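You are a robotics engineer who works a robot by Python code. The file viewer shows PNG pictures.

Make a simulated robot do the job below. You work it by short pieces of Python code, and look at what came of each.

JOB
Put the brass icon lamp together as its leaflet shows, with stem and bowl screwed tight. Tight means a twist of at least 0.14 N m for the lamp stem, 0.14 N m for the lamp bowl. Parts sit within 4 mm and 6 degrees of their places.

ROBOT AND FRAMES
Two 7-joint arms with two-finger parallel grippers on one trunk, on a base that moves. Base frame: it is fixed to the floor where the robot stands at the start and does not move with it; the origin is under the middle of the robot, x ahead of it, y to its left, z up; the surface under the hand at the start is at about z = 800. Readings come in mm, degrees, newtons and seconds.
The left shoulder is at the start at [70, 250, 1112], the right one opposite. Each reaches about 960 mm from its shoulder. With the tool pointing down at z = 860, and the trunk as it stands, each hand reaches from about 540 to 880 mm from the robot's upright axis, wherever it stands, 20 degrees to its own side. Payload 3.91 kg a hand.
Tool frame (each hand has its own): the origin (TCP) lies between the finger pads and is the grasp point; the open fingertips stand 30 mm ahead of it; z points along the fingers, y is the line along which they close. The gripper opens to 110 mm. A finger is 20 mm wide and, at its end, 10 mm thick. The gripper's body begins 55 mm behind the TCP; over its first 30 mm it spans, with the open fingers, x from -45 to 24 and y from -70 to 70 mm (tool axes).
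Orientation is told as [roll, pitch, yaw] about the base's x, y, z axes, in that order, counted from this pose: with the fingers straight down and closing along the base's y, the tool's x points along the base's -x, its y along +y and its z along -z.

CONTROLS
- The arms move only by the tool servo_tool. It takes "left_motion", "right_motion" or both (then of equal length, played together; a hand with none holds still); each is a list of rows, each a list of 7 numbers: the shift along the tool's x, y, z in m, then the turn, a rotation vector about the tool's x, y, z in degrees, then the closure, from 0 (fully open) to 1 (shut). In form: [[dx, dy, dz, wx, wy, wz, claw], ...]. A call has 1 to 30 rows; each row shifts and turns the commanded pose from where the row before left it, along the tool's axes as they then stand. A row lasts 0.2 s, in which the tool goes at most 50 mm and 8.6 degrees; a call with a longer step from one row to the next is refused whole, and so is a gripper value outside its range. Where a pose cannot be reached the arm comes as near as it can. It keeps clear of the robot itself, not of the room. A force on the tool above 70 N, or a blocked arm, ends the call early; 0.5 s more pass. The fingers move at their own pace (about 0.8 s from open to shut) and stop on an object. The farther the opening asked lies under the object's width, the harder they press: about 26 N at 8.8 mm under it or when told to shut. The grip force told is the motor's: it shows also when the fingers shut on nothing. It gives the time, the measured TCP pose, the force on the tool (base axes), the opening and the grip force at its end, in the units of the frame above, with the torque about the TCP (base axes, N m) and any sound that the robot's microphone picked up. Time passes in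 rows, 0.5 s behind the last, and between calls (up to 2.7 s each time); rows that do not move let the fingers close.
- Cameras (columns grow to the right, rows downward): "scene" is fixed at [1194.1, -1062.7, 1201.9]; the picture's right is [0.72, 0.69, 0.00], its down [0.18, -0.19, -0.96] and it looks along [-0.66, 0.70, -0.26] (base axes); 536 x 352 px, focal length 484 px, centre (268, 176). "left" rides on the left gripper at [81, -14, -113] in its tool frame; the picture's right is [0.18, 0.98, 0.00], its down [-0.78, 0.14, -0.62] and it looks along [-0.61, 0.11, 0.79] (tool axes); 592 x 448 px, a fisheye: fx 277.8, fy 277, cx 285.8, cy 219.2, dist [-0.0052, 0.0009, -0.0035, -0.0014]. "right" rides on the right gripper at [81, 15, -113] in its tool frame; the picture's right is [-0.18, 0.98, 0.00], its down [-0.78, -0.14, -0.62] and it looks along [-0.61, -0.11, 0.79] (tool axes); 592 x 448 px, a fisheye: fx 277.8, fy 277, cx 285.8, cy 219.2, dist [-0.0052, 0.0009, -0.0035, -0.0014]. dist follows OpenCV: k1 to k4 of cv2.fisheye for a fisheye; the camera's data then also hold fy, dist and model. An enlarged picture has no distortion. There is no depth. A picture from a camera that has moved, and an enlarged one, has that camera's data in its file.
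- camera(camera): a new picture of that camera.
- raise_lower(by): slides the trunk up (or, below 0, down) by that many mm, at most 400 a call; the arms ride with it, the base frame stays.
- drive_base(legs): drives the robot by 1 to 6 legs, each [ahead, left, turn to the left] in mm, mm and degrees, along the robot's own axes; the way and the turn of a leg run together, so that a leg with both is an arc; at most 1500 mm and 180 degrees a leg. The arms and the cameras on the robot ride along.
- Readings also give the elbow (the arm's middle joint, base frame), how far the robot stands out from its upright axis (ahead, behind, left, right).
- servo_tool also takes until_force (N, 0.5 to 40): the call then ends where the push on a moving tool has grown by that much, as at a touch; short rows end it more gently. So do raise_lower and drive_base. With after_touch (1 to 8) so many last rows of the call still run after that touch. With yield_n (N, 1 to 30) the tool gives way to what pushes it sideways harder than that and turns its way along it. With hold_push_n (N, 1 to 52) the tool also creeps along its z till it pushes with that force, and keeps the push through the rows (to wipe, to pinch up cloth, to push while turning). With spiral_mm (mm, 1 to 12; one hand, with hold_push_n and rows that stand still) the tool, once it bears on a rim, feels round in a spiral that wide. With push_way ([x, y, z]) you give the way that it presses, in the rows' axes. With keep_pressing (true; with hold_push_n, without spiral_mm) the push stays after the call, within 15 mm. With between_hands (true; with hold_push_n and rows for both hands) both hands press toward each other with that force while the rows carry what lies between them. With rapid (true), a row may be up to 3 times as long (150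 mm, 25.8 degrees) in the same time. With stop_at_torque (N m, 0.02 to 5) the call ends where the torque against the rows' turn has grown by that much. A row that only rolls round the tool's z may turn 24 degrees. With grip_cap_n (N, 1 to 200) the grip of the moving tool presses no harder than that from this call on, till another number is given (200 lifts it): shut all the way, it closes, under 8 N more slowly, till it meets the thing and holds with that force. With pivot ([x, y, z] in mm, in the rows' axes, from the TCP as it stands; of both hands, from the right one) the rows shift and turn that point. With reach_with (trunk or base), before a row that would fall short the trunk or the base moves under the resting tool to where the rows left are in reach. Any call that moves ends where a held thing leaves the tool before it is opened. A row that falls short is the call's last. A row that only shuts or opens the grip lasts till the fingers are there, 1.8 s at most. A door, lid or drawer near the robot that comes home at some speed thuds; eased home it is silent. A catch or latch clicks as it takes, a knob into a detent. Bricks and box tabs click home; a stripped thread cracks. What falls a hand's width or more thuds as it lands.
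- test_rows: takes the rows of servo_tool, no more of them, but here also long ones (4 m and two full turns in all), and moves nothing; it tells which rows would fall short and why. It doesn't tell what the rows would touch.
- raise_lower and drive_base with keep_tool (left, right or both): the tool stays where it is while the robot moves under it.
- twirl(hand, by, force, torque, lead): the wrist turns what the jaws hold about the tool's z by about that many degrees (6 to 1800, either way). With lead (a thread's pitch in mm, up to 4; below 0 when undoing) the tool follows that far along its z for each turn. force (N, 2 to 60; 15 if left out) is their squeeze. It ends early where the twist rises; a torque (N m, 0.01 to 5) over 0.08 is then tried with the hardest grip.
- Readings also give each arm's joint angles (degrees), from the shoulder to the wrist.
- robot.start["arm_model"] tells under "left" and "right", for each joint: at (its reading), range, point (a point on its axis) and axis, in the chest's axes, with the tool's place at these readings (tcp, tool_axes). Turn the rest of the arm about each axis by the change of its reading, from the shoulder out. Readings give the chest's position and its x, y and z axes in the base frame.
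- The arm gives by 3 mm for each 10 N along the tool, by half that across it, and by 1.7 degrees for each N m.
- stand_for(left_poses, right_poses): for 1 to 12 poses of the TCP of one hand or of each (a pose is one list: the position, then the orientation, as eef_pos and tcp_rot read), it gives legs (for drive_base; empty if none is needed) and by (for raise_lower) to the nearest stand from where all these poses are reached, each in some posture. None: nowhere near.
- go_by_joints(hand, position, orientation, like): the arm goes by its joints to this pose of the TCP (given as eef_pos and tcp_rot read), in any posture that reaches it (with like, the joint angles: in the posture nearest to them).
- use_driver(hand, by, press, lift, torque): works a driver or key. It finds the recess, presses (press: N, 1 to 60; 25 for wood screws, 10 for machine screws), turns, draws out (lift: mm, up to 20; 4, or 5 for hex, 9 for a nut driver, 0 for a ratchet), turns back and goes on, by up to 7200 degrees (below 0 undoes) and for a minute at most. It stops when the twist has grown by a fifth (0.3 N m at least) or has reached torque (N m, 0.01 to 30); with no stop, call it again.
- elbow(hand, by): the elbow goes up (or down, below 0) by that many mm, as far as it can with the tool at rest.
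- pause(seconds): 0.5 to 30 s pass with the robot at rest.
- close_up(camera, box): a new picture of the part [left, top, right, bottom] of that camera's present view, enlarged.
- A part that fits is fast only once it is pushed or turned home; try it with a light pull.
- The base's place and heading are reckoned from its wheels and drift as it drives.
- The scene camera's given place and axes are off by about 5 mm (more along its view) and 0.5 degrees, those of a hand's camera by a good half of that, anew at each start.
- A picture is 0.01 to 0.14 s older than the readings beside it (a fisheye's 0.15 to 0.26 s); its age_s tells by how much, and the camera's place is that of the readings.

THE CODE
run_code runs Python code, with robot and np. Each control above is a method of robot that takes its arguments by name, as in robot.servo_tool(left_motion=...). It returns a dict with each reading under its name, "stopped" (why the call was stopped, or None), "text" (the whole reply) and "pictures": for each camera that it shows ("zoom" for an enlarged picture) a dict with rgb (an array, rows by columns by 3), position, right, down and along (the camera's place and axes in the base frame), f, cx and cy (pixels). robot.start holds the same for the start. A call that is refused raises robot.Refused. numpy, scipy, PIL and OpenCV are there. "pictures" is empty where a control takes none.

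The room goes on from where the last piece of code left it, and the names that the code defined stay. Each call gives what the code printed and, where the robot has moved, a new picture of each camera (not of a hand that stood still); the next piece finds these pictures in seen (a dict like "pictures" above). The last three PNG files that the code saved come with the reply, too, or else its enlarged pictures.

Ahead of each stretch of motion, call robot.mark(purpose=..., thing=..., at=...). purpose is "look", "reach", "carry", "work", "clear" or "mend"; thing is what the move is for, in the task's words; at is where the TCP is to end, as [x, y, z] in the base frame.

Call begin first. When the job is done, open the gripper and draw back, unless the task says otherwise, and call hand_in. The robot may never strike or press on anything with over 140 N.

Request:
begin()

```text
The code runs in /workdir/runs/start0.
time_s: 0.0
left_eef_pos: [495.0, -81.4, 1099.7]
left_tcp_rot: [0.1, 0.1, -0.1]
left_contact_force: [0.8, 0.0, -0.5]
left_wrist_torque: [-0.02, -0.01, 0.02]
left_gripper_width: 110.1
left_grip_force: 0.0
left_joint angles: [100.7, 6.4, -75.3, 92.1, -78.5, 105.2, -91.5]
left_elbow: [461.4, 274.0, 1190.1]
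right_eef_pos: [426.4, -504.2, 1128.0]
right_tcp_rot: [0.0, 0.0, 0.0]
right_contact_force: [-0.2, -1.0, 0.6]
right_wrist_torque: [0.04, 0.0, 0.0]
right_gripper_width: 109.9
right_grip_force: 0.1
right_joint angles: [5.0, 111.4, 11.0, 108.8, 115.5, -97.5, 21.7]
right_elbow: [76.3, -621.5, 1260.7]
trunk travel left (down, up): [-547.0, 393.0]
robot x, y, heading: [-0.2, 4.6, 0.1]
stands out: [547.0, 290.0, 339.0, 704.0]
chest position: [3.1, -2.5, 1111.8]
chest axes: [[1.0, 0.0, -0.0032], [0.0, 1.0, 0.002], [0.0032, -0.002, 1.0]]
at 0 s; pictures: scene, right, left
```

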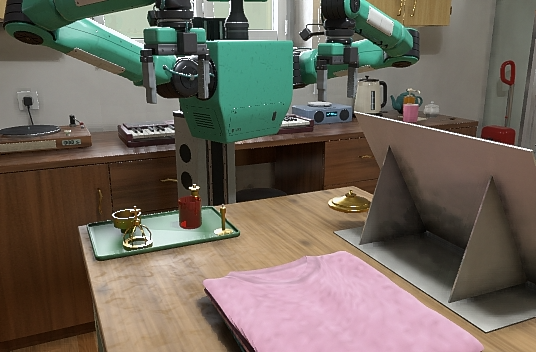

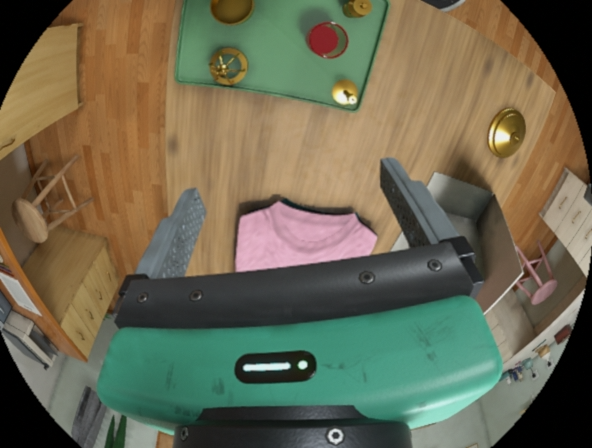

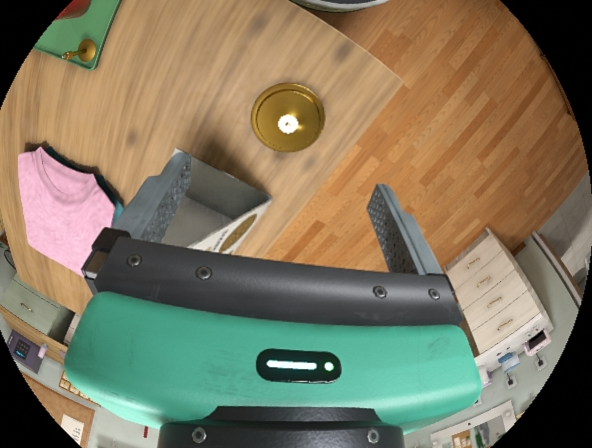

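```python
import json, PIL.Image as I
print(robot.start.keys())
print(robot.start['arm_model'])
for k,p in robot.start['pictures'].items():
    print(k,{a:(np.round(b,4).tolist() if not isinstance(b,str) else b) for a,b in p.items() if a!='rgb'})
def save(p,name):
    I.fromarray(p['rgb']).save(name)
Z={}
def cu(cam,box,name=None):
    r=robot.close_up(camera=cam,box=box)
    p=r['pictures']['zoom']
    if name: Z[name]=p; save(p,name+'.png')
    return p
p=cu('scene',[80,170,250,270],'s_tray')
print({a:b for a,b in p.items() if a!='rgb'}, p['rgb'].shape)
cu('scene',[310,170,400,230],'s_foot')
cu('right',[170,0,400,125],'r_tray')
```

```text
dict_keys(['stopped', 'text', 'time_s', 'left_eef_pos', 'left_tcp_rot', 'left_contact_force', 'left_wrist_torque', 'left_gripper_width', 'left_grip_force', 'left_joint angles', 'left_elbow', 'right_eef_pos', 'right_tcp_rot', 'right_contact_force', 'right_wrist_torque', 'right_gripper_width', 'right_grip_force', 'right_joint angles', 'right_elbow', 'trunk travel left (down, up)', 'robot x, y, heading', 'stands out', 'chest position', 'chest axes', 'pictures', 'arm_model'])
{'left': {'at': [100.68, 6.43, -75.32, 92.06, -78.55, 105.15, -91.48], 'range': [[-66.0, 170.0], [-23.0, 147.0], [-147.0, 147.0], [2.0, 144.0], [-164.0, 164.0], [-115.0, 115.0], [-172.0, 172.0]], 'point': [[66.5, 176.6, 0.2], [66.5, 252.2, 0.0], [183.6, 265.7, 22.5], [458.0, 278.0, 80.3], [480.3, 165.4, 115.5], [486.2, -77.2, 182.0], [486.5, -77.4, 127.0]], 'axis': [[0.0, -1.0, 0.002], [-0.1884, 0.002, 0.9821], [-0.9759, -0.1124, -0.187], [0.2102, -0.2537, -0.9442], [-0.0235, 0.9641, -0.2643], [0.9997, 0.0258, 0.0053], [-0.0054, 0.0029, 1.0]], 'slides': [False, False, False, False, False, False, False], 'tcp': [487.3, -77.8, -8.0], 'tool_axes': [[-1.0, 0.0, -0.0054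], [0.0, 1.0, -0.0029], [0.0054, -0.0029, -1.0]]}, 'right': {'at': [5.02, 111.41, 11.05, 108.78, 115.54, -97.53, 21.67], 'range': [[-66.0, 170.0], [-23.0, 147.0], [-147.0, 147.0], [2.0, 144.0], [-164.0, 164.0], [-115.0, 115.0], [-172.0, 172.0]], 'point': [[66.5, -172.2, 0.9], [66.5, -247.8, 1.0], [62.5, -359.4, 44.9], [72.4, -618.5, 152.5], [187.0, -592.3, 177.1], [418.7, -500.2, 211.0], [419.0, -500.3, 156.0]], 'axis': [[0.0, -1.0, 0.002], [-0.9959, -0.0002, -0.0907], [-0.0331, -0.9303, 0.3653], [-0.2737, 0.36, 0.8919], [0.9207, 0.3662, 0.1348], [0.3689, -0.9294, 0.005], [0.0054, -0.0032, -1.0]], 'slides': [False, False, False, False, False, False, False], 'tcp': [419.7, -500.8, 21.0], 'tool_axes': [[-1.0, 0.0003, -0.0054], [0.0003, 1.0, -0.0032], [0.0054, -0.0032, -1.0]]}}
scene {'position': [1194.1, -1062.7, 1201.9], 'right': [0.7249, 0.6888, 0.0], 'down': [0.1812, -0.1907, -0.9648], 'along': [-0.6645, 0.6994, -0.2631], 'f': 483.6, 'cx': 268.0, 'cy': 176.0, 'age_s': 0.075}
right {'position': [346.9, -491.2, 1240.2], 'right': [0.1796, 0.9837, 0.0015], 'down': [0.7757, -0.1424, 0.6149], 'along': [0.6051, -0.1093, -0.7886], 'f': 277.8, 'cx': 285.8, 'cy': 219.2, 'fy': 277.0, 'dist': [-0.0052, 0.0009, -0.0035, -0.0014], 'model': 'fisheye', 'age_s': 0.215}
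left {'position': [412.9, -96.5, 1212.6], 'right': [-0.1787, 0.9839, -0.0004], 'down': [0.7766, 0.1413, 0.6139], 'along': [0.6041, 0.1094, -0.7894], 'f': 277.8, 'cx': 285.8, 'cy': 219.2, 'fy': 277.0, 'dist': [-0.0052, 0.0009, -0.0035, -0.0014], 'model': 'fisheye', 'age_s': 0.203}
{'position': array([ 1194.1, -1062.7,  1201.9]), 'right': array([0.7249, 0.6888, 0.    ]), 'down': array([ 0.1812, -0.1907, -0.9648]), 'along': array([-0.6645,  0.6994, -0.2631]), 'f': 1524.6, 'cx': 592.8, 'cy': 37.3, 'age_s': 0.075} (352, 536, 3)
at 0 s; pictures: s_tray.png, s_foot.png, r_tray.png
```

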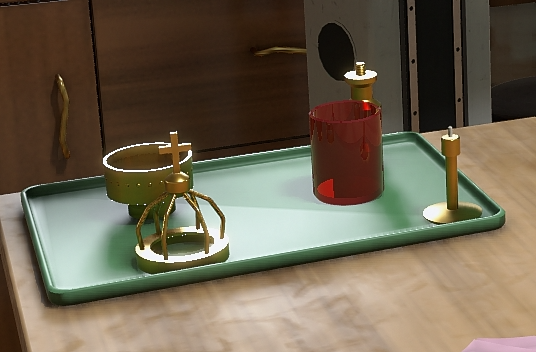

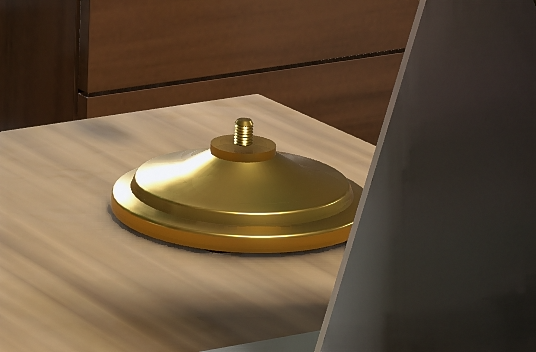

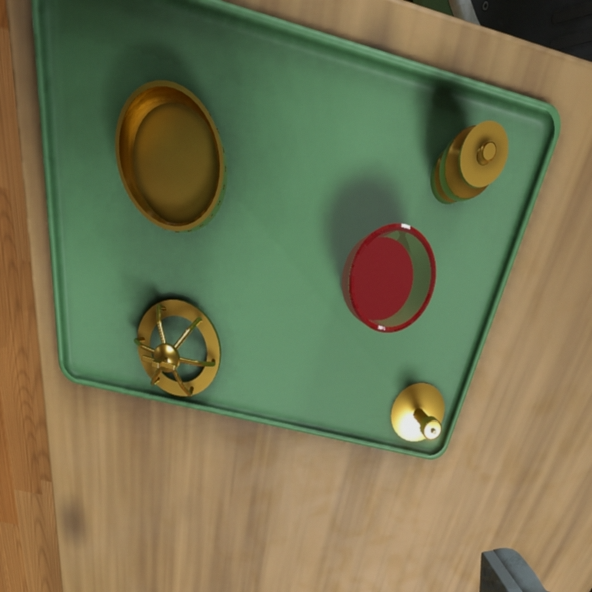

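```python
p=Z['r_tray'];print({a:b for a,b in p.items() if a!='rgb'}, p['rgb'].shape)
cu('left',[150,140,290,280],'l_leaf')
cu('right',[400,160,550,310],'r_leaf')
cu('scene',[320,90,536,340],'s_leaf')
```

```text
{'position': array([ 346.9, -491.2, 1240.2]), 'right': array([0.1796, 0.9837, 0.0015]), 'down': array([ 0.7757, -0.1424,  0.6149]), 'along': array([ 0.6051, -0.1093, -0.7886]), 'f': 508.2, 'cx': 298.4, 'cy': 669.1, 'age_s': 0.215} (592, 592, 3)
at 0 s; pictures: l_leaf.png, r_leaf.png, s_leaf.png
```

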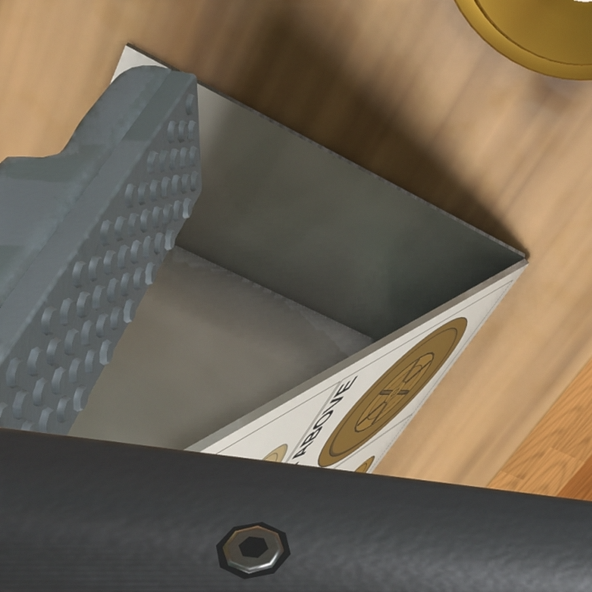

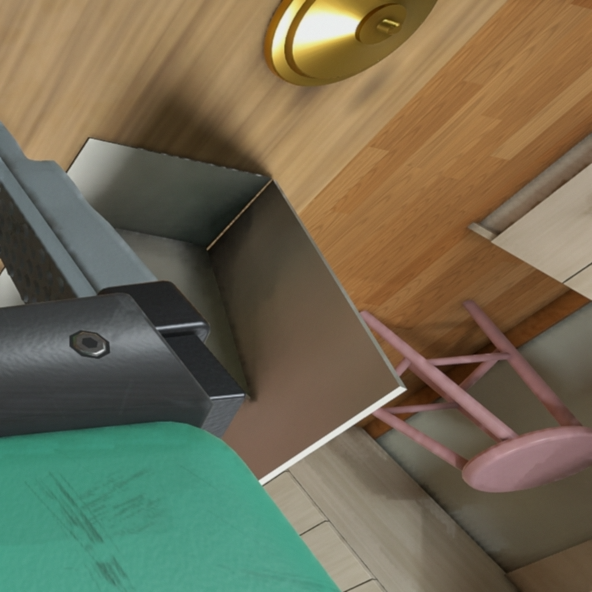

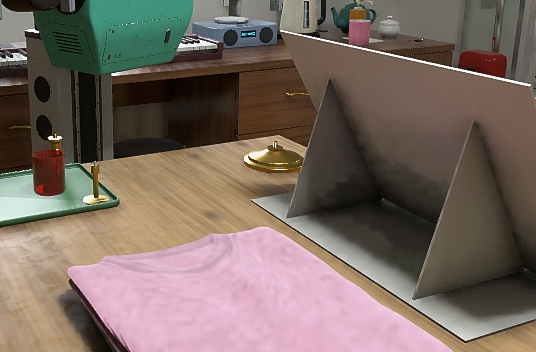

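```python
import cv2
from scipy.spatial.transform import Rotation as Rot
def ray(p,u,v):
    if p.get('model')=='fisheye':
        K=np.array([[p['f'],0,p['cx']],[0,p['fy'],p['cy']],[0,0,1.]])
        x=(u-p['cx'])/p['f'];y=(v-p['cy'])/p['fy']
        td=np.hypot(x,y);k=p['dist'];t=td
        for _ in range(30):
            t=t-(t*(1+k[0]*t**2+k[1]*t**4+k[2]*t**6+k[3]*t**8)-td)/(1+3*k[0]*t**2+5*k[1]*t**4+7*k[2]*t**6+9*k[3]*t**8)
        d=np.array([x/max(td,1e-9)*np.sin(t),y/max(td,1e-9)*np.sin(t),np.cos(t)])
    else:
        d=np.array([(u-p['cx'])/p['f'],(v-p['cy'])/p['f'],1.]);d/=np.linalg.norm(d)
    R=np.array([p['right'],p['down'],p['along']]).T
    return np.array(p['position'],float),R@d
def proj(p,X):
    X=np.atleast_2d(np.array(X,float))
    R=np.array([p['right'],p['down'],p['along']])
    c=(X-np.array(p['position']))@R.T
    if p.get('model')=='fisheye':
        r=np.hypot(c[:,0],c[:,1]);t=np.arctan2(r,c[:,2]);k=p['dist']
        td=t*(1+k[0]*t**2+k[1]*t**4+k[2]*t**6+k[3]*t**8)
        return np.c_[p['cx']+p['f']*td*c[:,0]/r,p['cy']+p['fy']*td*c[:,1]/r]
    return np.c_[p['cx']+p['f']*c[:,0]/c[:,2],p['cy']+p['f']*c[:,1]/c[:,2]]
def onz(p,u,v,z):
    o,d=ray(p,u,v);return o+d*(z-o[2])/d[2]
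def tri(*obs):
    A=np.zeros((3,3));b=np.zeros(3);rs=[]
    for p,u,v in obs:
        o,d=ray(p,u,v);M=np.eye(3)-np.outer(d,d);A+=M;b+=M@o;rs.append((o,M))
    X=np.linalg.solve(A,b)
    return X,[round(float(np.linalg.norm(M@(X-o))),1) for o,M in rs]
np.set_printoptions(precision=2,suppress=True)
S=robot.start['pictures']
print('foot tip',tri((Z['s_foot'],244,120),(Z['r_leaf'],397,24),(S['left'],289,124)))
print('board top corner',tri((Z['s_leaf'],280,31),(Z['r_leaf'],403,388)))
print('base corner',tri((Z['s_leaf'],251,200),(Z['r_leaf'],90,138),(Z['l_leaf'],127,44)))
print('front base corner',tri((Z['r_leaf'],270,177),(Z['l_leaf'],527,260)))
print('far base corner',onz(Z['s_leaf'],465,341,800))
print('table corner',onz(S['left'],403,80,800),onz(Z['s_foot'],256,94,800),tri((S['left'],403,80),(Z['s_foot'],256,94)))
print('table corner2',onz(S['scene'],79,227,800))
print('stem tip',tri((Z['s_tray'],361,64),(Z['r_tray'],488,151)))
print('wick tip',tri((Z['s_tray'],450,128),(Z['r_tray'],433,431)))
print('glass top',tri((Z['s_tray'],345,110),(Z['r_tray'],393,278)))
print('bowl top',tri((Z['s_tray'],147,158),(Z['r_tray'],170,156)))
print('crown knob',tri((Z['s_tray'],177,180),(Z['r_tray'],167,357)))
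```

```text
foot tip (array([536.9 , -69.81, 843.14]), [2.8, 3.1, 5.2])
board top corner (array([ 631.62, -210.05, 1066.42]), [0.8, 0.8])
base corner (array([ 614.65, -245.99,  804.23]), [1.4, 3.2, 4.3])
front base corner (array([690.32, -70.38, 800.66]), [2.6, 2.6])
far base corner [ 998.42 -399.99  800.  ]
table corner [432.9   87.64 800.  ] [436.87  96.39 800.  ] (array([436.05,  90.57, 799.98]), [4.1, 4.1])
table corner2 [ 171.09 -610.96  800.  ]
stem tip (array([ 316.9 , -390.01,  883.63]), [0.3, 0.3])
wick tip (array([ 446.37, -416.39,  869.86]), [0.2, 0.2])
glass top (array([ 358.9 , -437.66,  868.22]), [0.6, 0.6])
bowl top (array([ 283.68, -552.06,  843.15]), [0.6, 0.6])
crown knob (array([ 373.43, -582.37,  858.44]), [0.9, 0.9])
at 0 s; pictures: none, as the robot has not moved
```

```python
R0=np.diag([-1.,1,-1])
def RM(rpy): return Rot.from_euler('xyz',rpy,degrees=True).as_matrix()@R0
def RPY(R): return Rot.from_matrix(R@R0.T).as_euler('xyz',degrees=True)
last=dict(robot.start)
def upd(r):
    for k,v in r.items():
        if k!='pictures': last[k]=v
    return r
def pose(h): return np.array(last[h+'_eef_pos'],float),RM(last[h+'_tcp_rot'])
CAM={}
for h in('left','right'):
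    P,R=pose(h);p=S[h]
    CAM[h]={'position':R.T@(np.array(p['position'])-P),**{k:R.T@np.array(p[k]) for k in('right','down','along')}}
def simcam(h,P,R):
    p={k:v for k,v in S[h].items() if k!='rgb'}
    p['position']=np.array(P)+R@CAM[h]['position']
    for k in('right','down','along'):p[k]=R@CAM[h][k]
    return p
def rows_from(P,R,poses):
    rows=[]
    for (P2,R2,c) in poses:
        rows.append([*(R.T@(P2-P)/1000).tolist(),*Rot.from_matrix(R.T@R2).as_rotvec(degrees=True).tolist(),float(c)])
        P,R=P2,R2
    return rows
def line(P,R,P2,R2,c0,c1=None,step=35,ang=6.5,n=None,ease=True):
    P2=np.array(P2,float)
    if c1 is None:c1=c0
    w=Rot.from_matrix(R.T@R2).as_rotvec()
    if n is None:
        n=max(1,int(np.ceil((1.3 if ease else 1)*max(np.linalg.norm(P2-P)/step,np.degrees(np.linalg.norm(w))/ang))))
    out=[]
    for i in range(1,n+1):
        t=i/n
        if ease:t=0.5*t+0.5*(3*t*t-2*t**3)
        out.append((P+(P2-P)*t,R@Rot.from_rotvec(w*t).as_matrix(),c0+(c1-c0)*i/n))
    return out
board=np.array([[690,-70,803],[1075,-224,803],[1017,-364,1066],[632,-210,1066]],float)
P,R=pose('left')
for P2,rpy in [([690,110,1100],[0,-45,-60]),([660,110,1090],[0,-45,-55]),([720,90,1100],[0,-45,-70]),([640,110,1060],[0,-50,-55])]:
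    c=simcam('left',P2,RM(rpy))
    print(P2,rpy,RM(rpy)[:,2],c['position'],proj(c,board).round().tolist())
    t=robot.test_rows(left_motion=rows_from(P,R,line(P,R,P2,RM(rpy),0)))
    print(t['text'])
```

```text
[690, 110, 1100] [0, -45, -60] [ 0.35 -0.61 -0.71] [ 608.01  221.92 1121.58] [[238.0, 19.0], [342.0, 134.0], [277.0, 233.0], [129.0, 193.0]]
left hand would fall short: row 13, 14, 15 (row 13: joint 7 at its end (1 is at the shoulder); short by 9.0 mm and 3.0 degrees; another posture of the arm reaches the last pose; with reach_with the robot looks for a place from which the rows are in reach)
[660, 110, 1090] [0, -45, -55] [ 0.41 -0.58 -0.71] [ 568.56  214.35 1111.58] [[244.0, 28.0], [331.0, 140.0], [266.0, 236.0], [129.0, 200.0]]
left hand would fall short: row 14 (row 14: joint 7 at its end (1 is at the shoulder); short by 10.0 mm and 3.0 degrees; another posture of the arm reaches the last pose; with reach_with the robot looks for a place from which the rows are in reach)
[720, 90, 1100] [0, -45, -70] [ 0.24 -0.66 -0.71] [ 658.69  214.46 1121.58] [[243.0, 12.0], [374.0, 129.0], [310.0, 236.0], [144.0, 196.0]]
left hand would fall short: row 13, 14, 15, 16, 17 (row 13: joint 7 at its end (1 is at the shoulder); short by 12.0 mm and 4.0 degrees; another posture of the arm reaches the last pose; with reach_with the robot looks for a place from which the rows are in reach)
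[640, 110, 1060] [0, -50, -55] [ 0.44 -0.63 -0.64] [ 547.79  215.46 1069.47] [[253.0, 30.0], [339.0, 135.0], [273.0, 228.0], [140.0, 207.0]]
every row is in reach
at 0 s; pictures: scene
```

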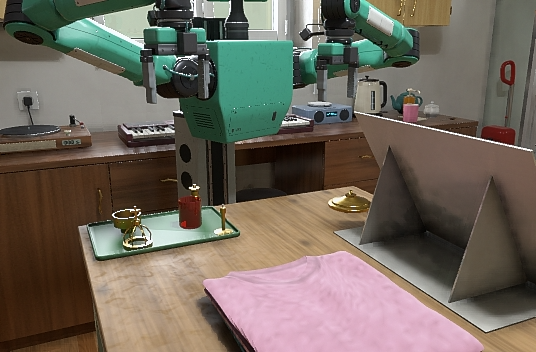

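```python
def brief(r,hs=('left','right')):
    print('t',r.get('time_s'),'stopped:',r.get('stopped'))
    for h in hs:
        print(h,r.get(h+'_eef_pos'),r.get(h+'_tcp_rot'),'F',r.get(h+'_contact_force'),'T',r.get(h+'_wrist_torque'),'w',r.get(h+'_gripper_width'),'g',r.get(h+'_grip_force'),'q',r.get(h+'_joint angles'),'elb',r.get(h+'_elbow'))
    print('chest',r.get('chest position'),'base',r.get('robot x, y, heading'))
robot.mark(purpose='look',thing='leaflet',at=[640,110,1060])
P,R=pose('left')
r=upd(robot.servo_tool(left_motion=rows_from(P,R,line(P,R,[640,110,1060],RM([0,-50,-55]),0))))
brief(r)
L1=r['pictures']['left']
cu('left',[130,20,350,240],'leaf1')
```

```text
t 3.8 stopped: None
left [638.1, 108.8, 1060.5] [0.0, -50.0, -54.4] F [1.7, 0.2, 0.7] T [0.0, -0.01, 0.03] w 110.1 g 0.0 q [96.0, 48.4, -86.6, 108.0, -90.0, 46.4, -172.1] elb [348.3, 536.2, 1144.1]
right [426.7, -504.0, 1128.0] [0.1, 0.0, 0.0] F [-0.5, 0.1, -0.7] T [0.0, 0.05, -0.01] w 109.9 g 0.1 q [5.0, 111.2, 11.2, 108.6, 115.5, -97.8, 21.5] elb [79.3, -620.3, 1262.0]
chest [4.2, -0.8, 1110.1] base [-0.2, 4.6, 0.1]
Traceback (most recent call last):
  File "code5", line 11, in <module>
    L1=r['pictures']['left']
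       ~~~~~~~~~~~~~^^^^^^^^
KeyError: 'left'
at 4 s; pictures: scene, left
```

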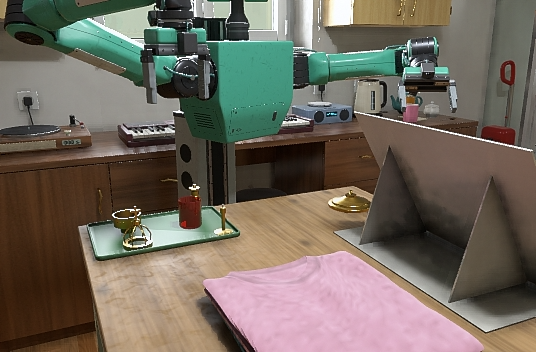

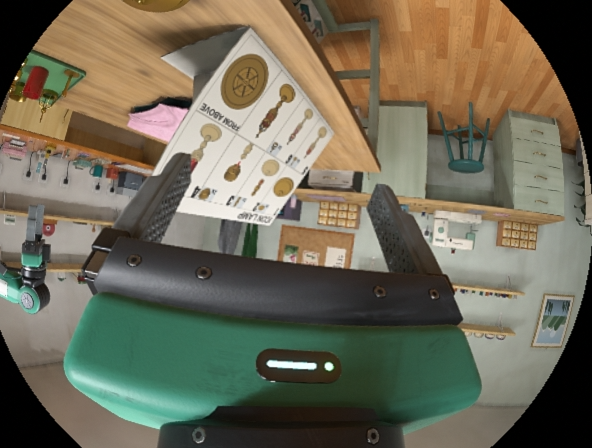

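```python
L1=seen['left']
tiles=[]
for y0 in (20,90,160):
    for x0 in (130,200,270):
        tiles.append(cu('left',[x0-5,y0-5,x0+75,y0+75]))
def rectify(tiles,O,U,V,W,H,s):
    xs,ys=np.meshgrid(np.arange(W)/s,np.arange(H)/s)
    X=O+xs[...,None]*U+ys[...,None]*V
    out=np.zeros((H,W,3),np.uint8);best=np.full((H,W),1e9)
    for p in tiles:
        uv=proj(p,X.reshape(-1,3)).reshape(H,W,2).astype(np.float32)
        h,w=p['rgb'].shape[:2]
        im=cv2.remap(p['rgb'],uv[...,0],uv[...,1],cv2.INTER_CUBIC)
        d=np.maximum(abs(uv[...,0]-w/2)/(w/2),abs(uv[...,1]-h/2)/(h/2))
        m=(d<1)&(d<best);out[m]=im[m];best[m]=d[m]
    return out
U=board[3]-board[2];U/=np.linalg.norm(U);V=board[0]-board[3];V/=np.linalg.norm(V)
im=rectify(tiles,board[2]-U*50-V*20,U,V,1500,1050,3)
I.fromarray(im).save('leaf.png')
```

```text
at 4 s; pictures: leaf.png
```

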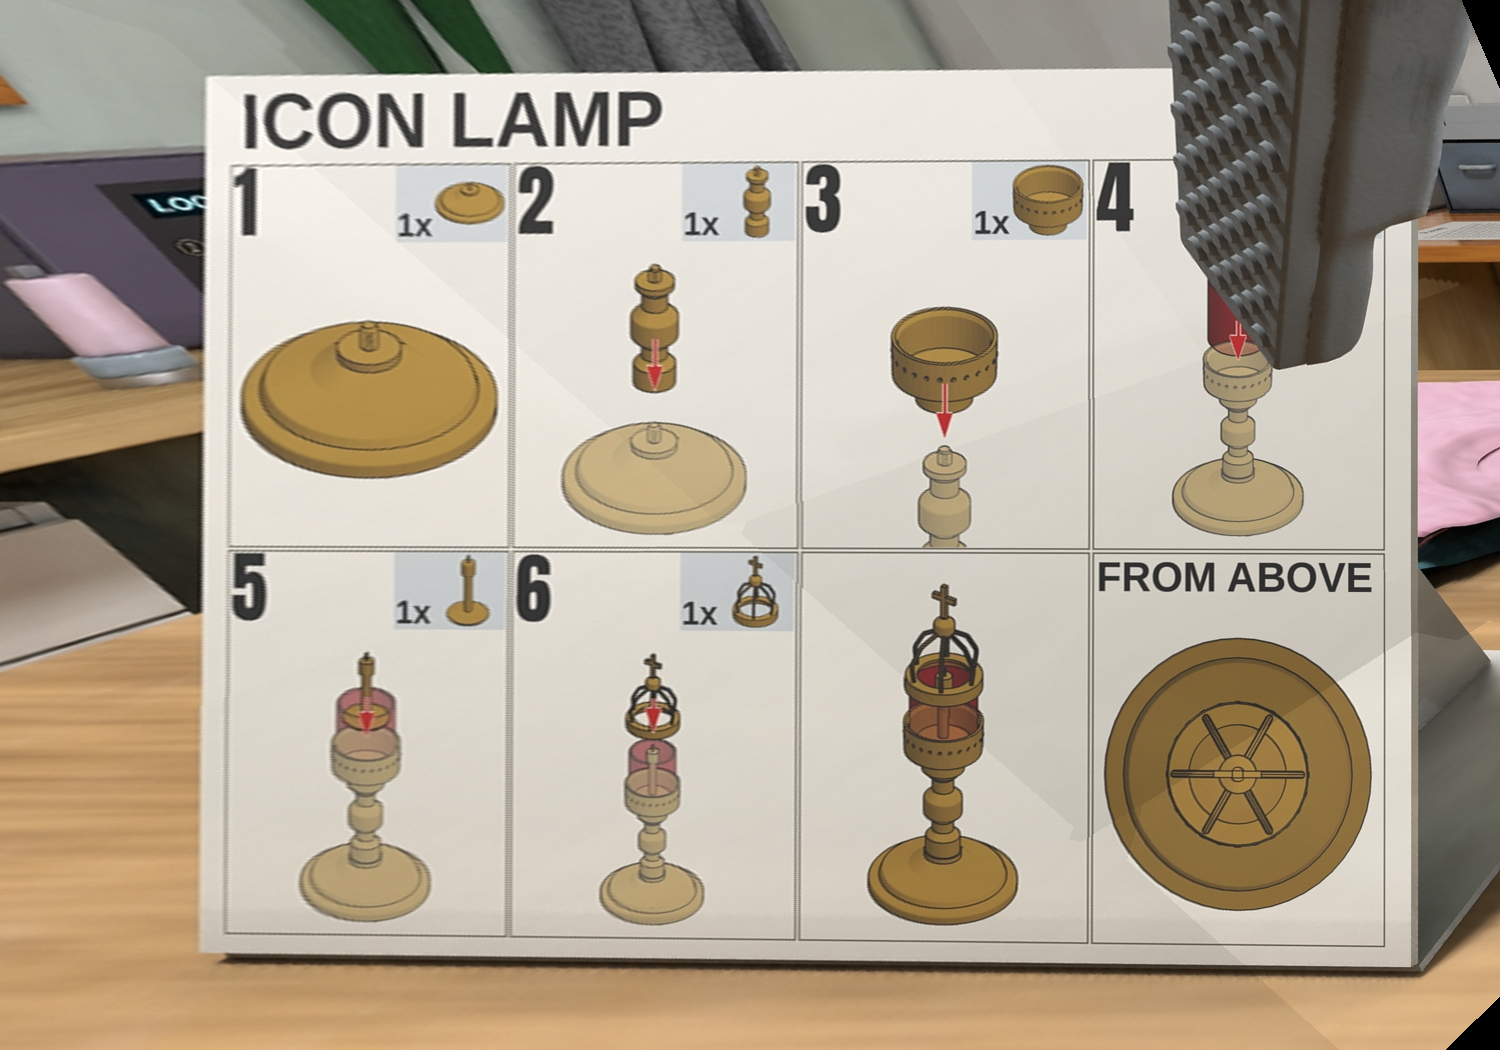

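```python
def up(p,name,k=2):
    im=I.fromarray(p['rgb']);im.resize((im.width*k,im.height*k),I.LANCZOS).save(name)
a=cu('scene',[90,198,179,256],'s_bc')
b=cu('scene',[160,180,249,238],'s_gw')
c=cu('left',[5,55,75,125],'l_tray')
up(a,'a.png');up(b,'b.png');up(c,'c.png')
```

```text
at 4 s; pictures: a.png, b.png, c.png
```

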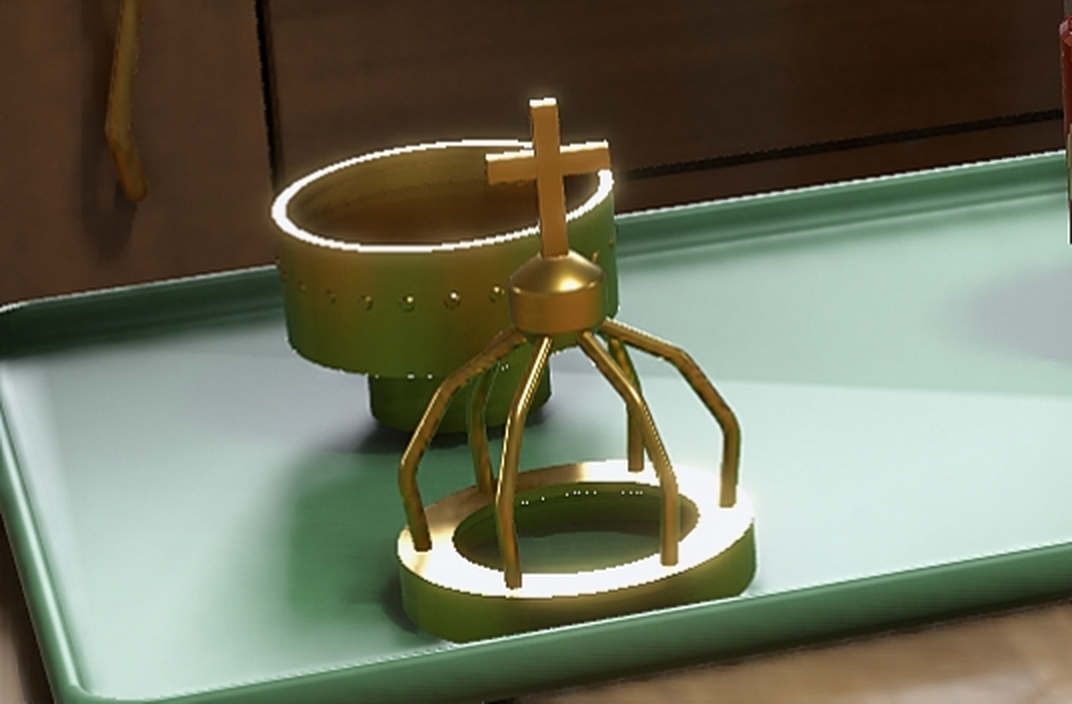

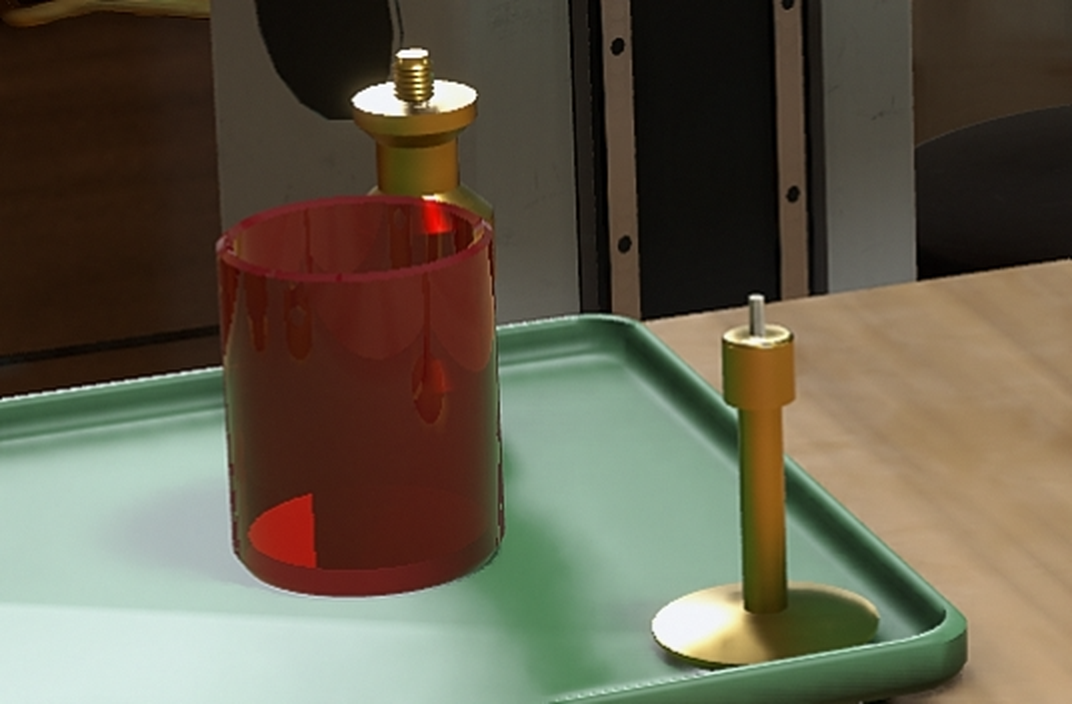

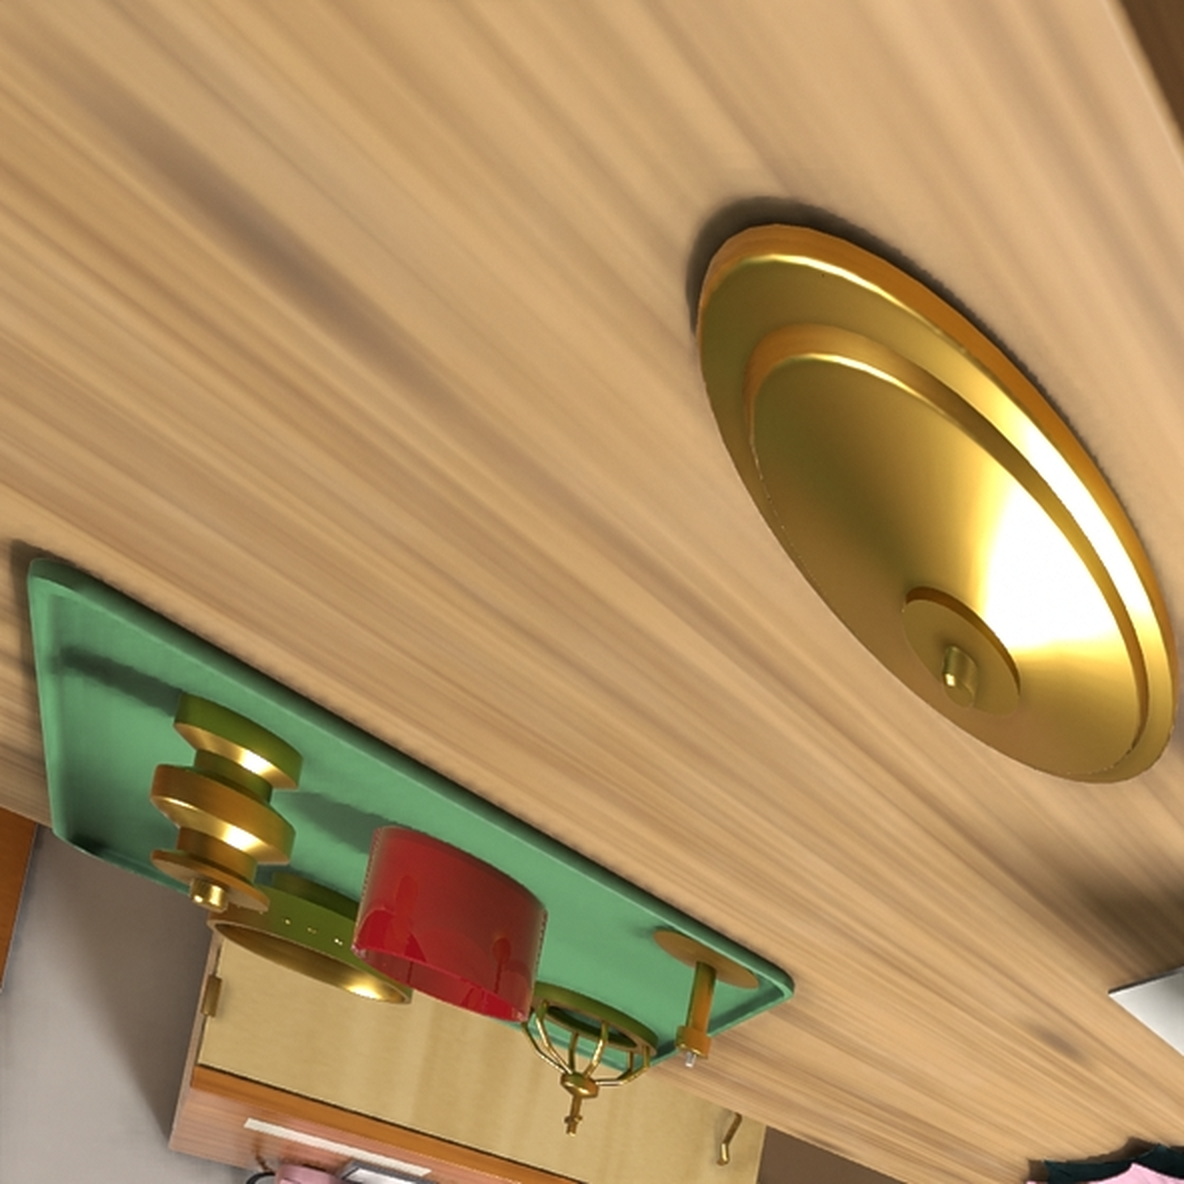

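```python
R1=robot.camera(camera='right')['pictures']['right']
def cuat(cam,p,X,half,name):
    u,v=proj(p,X)[0]
    H,W=(352,536) if cam=='scene' else (448,592)
    hv=half*352/536 if cam=='scene' else half
    return cu(cam,[float(max(0,u-half)),float(max(0,v-hv)),float(min(W,u+half)),float(min(H,v+hv))],name)
ims=[cuat('right',R1,X,h,n)['rgb'] for X,h,n in [([317,-390,850],28,'r_stem'),([284,-552,830],32,'r_bowl'),([359,-438,840],30,'r_glass'),([446,-416,830],28,'r_wick'),([373,-582,840],30,'r_crown'),([537,-70,820],35,'r_foot')]]
print([i.shape for i in ims])
I.fromarray(np.vstack([np.hstack(ims[:3]),np.hstack(ims[3:])])).save('a.png')
```

```text
[(592, 592, 3), (592, 592, 3), (592, 592, 3), (592, 592, 3), (592, 592, 3), (592, 592, 3)]
at 4 s; pictures: r_crown.png, r_foot.png, a.png
```

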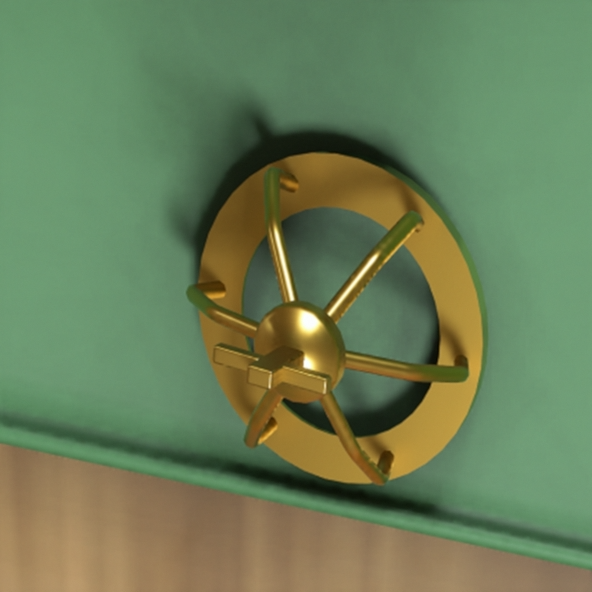

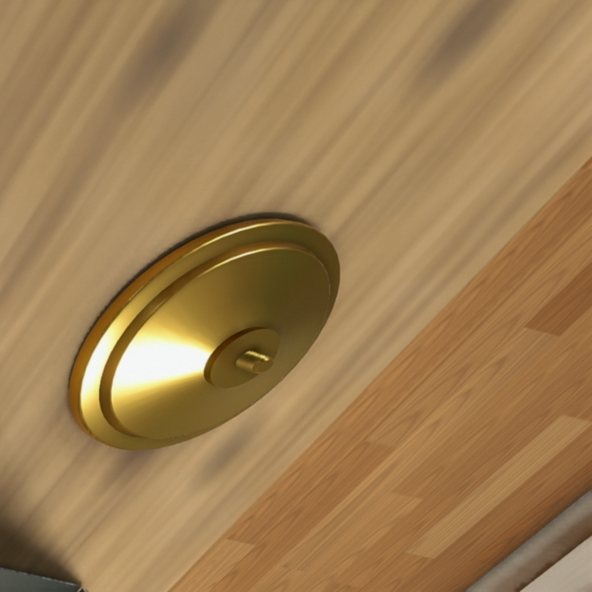

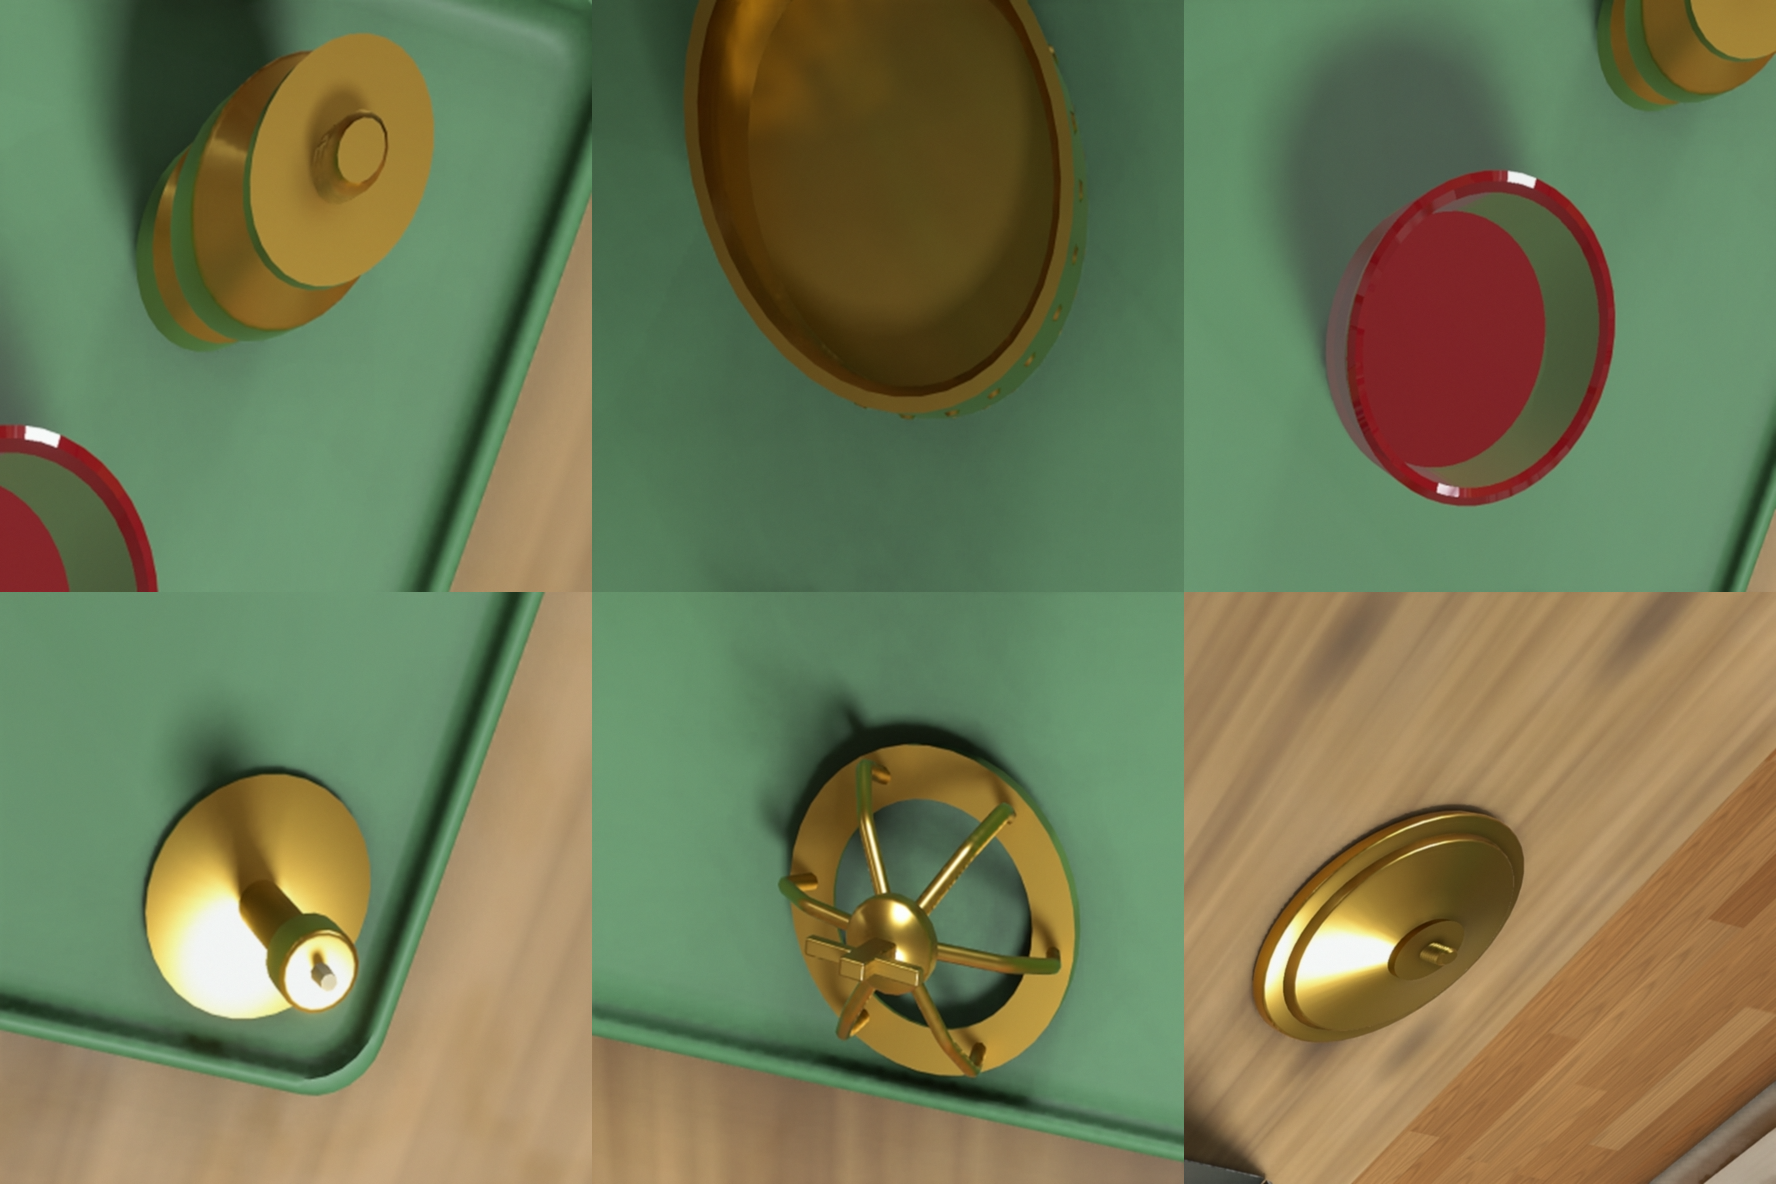

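```python
from scipy.optimize import least_squares
OFF={c:np.zeros(6) for c in('scene','left','right')}
def corr(p,cam,off=None):
    o=OFF[cam] if off is None else off
    R=np.array([p['right'],p['down'],p['along']],float).T
    q=dict(p);R2=R@Rot.from_rotvec(np.radians(o[3:])).as_matrix()
    q['position']=np.array(p['position'])+R@o[:3]
    q['right'],q['down'],q['along']=R2.T
    return q
camof=lambda n:{'s':'scene','l':'left','r':'right'}[n[0]]
def C(n): return corr(Z[n],camof(n))
Z['l_start']=S['left']
OBS=[('s_bc','cross',271.5,50.5),('s_gw','stem',206,26.5),('s_gw','wick',378,148.5),('s_foot','foot',244,120),
('l_tray','foot',480.5,347),('l_tray','stem',104,452),('l_tray','wick',344.5,531.5),('l_tray','cross',286,566),
('r_stem','stem',361,150),('r_wick','wick',328,389),('r_crown','cross',260,377),('r_foot','foot',262,366),('l_start','foot',289,124),
('s_leaf','bc',251,200),('r_leaf','bc',90,138),('l_leaf','bc',127,44),('s_leaf','bt',280,31),('r_leaf','bt',403,388)]
PT={}
def BA(verbose=True,extra=None):
    names=sorted({o[1] for o in OBS})
    x0=np.concatenate([OFF[c] for c in OFF]+[PT[n] if n in PT else tri(*[(Z[o[0]],o[2],o[3]) for o in OBS if o[1]==n])[0] for n in names])
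    def f(x,raw=False):
        off={c:x[6*i:6*i+6] for i,c in enumerate(OFF)};pt={n:x[18+3*i:21+3*i] for i,n in enumerate(names)}
        res=[];rw=[]
        for im,n,u,v in OBS:
            o,d=ray(corr(Z[im],camof(im),off[camof(im)]),u,v)
            e=np.cross(pt[n]-o,d);D=np.linalg.norm(pt[n]-o)
            s=np.hypot(0.3,D*(1.0/Z[im]['f']+(0.001 if im[0]!='s' else 0)))
            res+=list(e/s);rw.append((im,n,round(float(np.linalg.norm(e)),2)))
        for c in off:
            k=1 if c=='scene' else 0.6
            res+=list(off[c][:3]/(k*np.array([3,3,6])))+list(off[c][3:]/(k*0.35))
        if extra: res+=list(extra(pt))
        return (off,pt,rw) if raw else np.array(res)
    s=least_squares(f,x0)
    off,pt,rw=f(s.x,True);OFF.update(off);PT.update(pt)
    if verbose: print(OFF);print(PT);print(rw)
BA()
def side(n,c,z0,z1,hw,s=8):
    p=C(n);d=np.array([c[0],c[1],0])-np.array([*p['position'][:2],0]);d/=np.linalg.norm(d)
    U=np.array([d[1],-d[0],0]);O=np.array([c[0],c[1],z1])-U*hw
    im=rectify([p],O,U,np.array([0,0,-1.]),int(2*hw*s),int((z1-z0)*s),s)
    for z in range(int(np.ceil(z0/10))*10,int(z1)+1,10):
        y=int((z1-z)*s);cv2.line(im,(0,y),(im.shape[1],y),(0,255,255),1);cv2.putText(im,str(z),(0,y-2),0,0.5,(255,255,255),1)
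    for x in range(-int(hw//10)*10,int(hw)+1,10):
        cv2.line(im,(int((x+hw)*s),0),(int((x+hw)*s),im.shape[0]),(0,255,255) if x else (255,0,255),1)
    return im
I.fromarray(np.hstack([side('l_tray',PT['stem'],790,895,25),side('s_gw',PT['stem'],790,895,25),side('s_gw',PT['wick'],790,895,25),side('s_gw',[359,-438],790,895,30)])).save('a.png')
I.fromarray(np.hstack([side('s_bc',PT['cross'],790,895,35),side('s_bc',[284,-552],790,895,35)])).save('b.png')
I.fromarray(np.vstack([side('s_foot',PT['foot'],780,850,65),side('l_tray',PT['foot'],760,850,65)])).save('c.png')
```

```text
{'scene': array([ 0.12, -0.49,  1.64,  0.03, -0.07,  0.1 ]), 'left': array([-0.29,  1.8 ,  3.05, -0.2 ,  0.02, -0.01]), 'right': array([-0.5 , -1.89, -2.7 ,  0.17,  0.08, -0.12])}
{'bc': array([ 613.69, -244.72,  804.87]), 'bt': array([ 628.55, -207.79, 1066.22]), 'cross': array([ 370.76, -582.4 ,  891.54]), 'foot': array([537.99, -70.35, 845.4 ]), 'stem': array([ 313.2 , -389.48,  884.93]), 'wick': array([ 443.4 , -415.25,  870.99])}
[('s_bc', 'cross', 0.06), ('s_gw', 'stem', 0.12), ('s_gw', 'wick', 0.03), ('s_foot', 'foot', 0.18), ('l_tray', 'foot', 0.46), ('l_tray', 'stem', 0.3), ('l_tray', 'wick', 0.91), ('l_tray', 'cross', 1.29), ('r_stem', 'stem', 0.21), ('r_wick', 'wick', 0.1), ('r_crown', 'cross', 0.13), ('r_foot', 'foot', 0.93), ('l_start', 'foot', 2.89), ('s_leaf', 'bc', 0.35), ('r_leaf', 'bc', 0.56), ('l_leaf', 'bc', 0.27), ('s_leaf', 'bt', 0.55), ('r_leaf', 'bt', 0.38)]
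at 4 s; pictures: a.png, b.png, c.png
```

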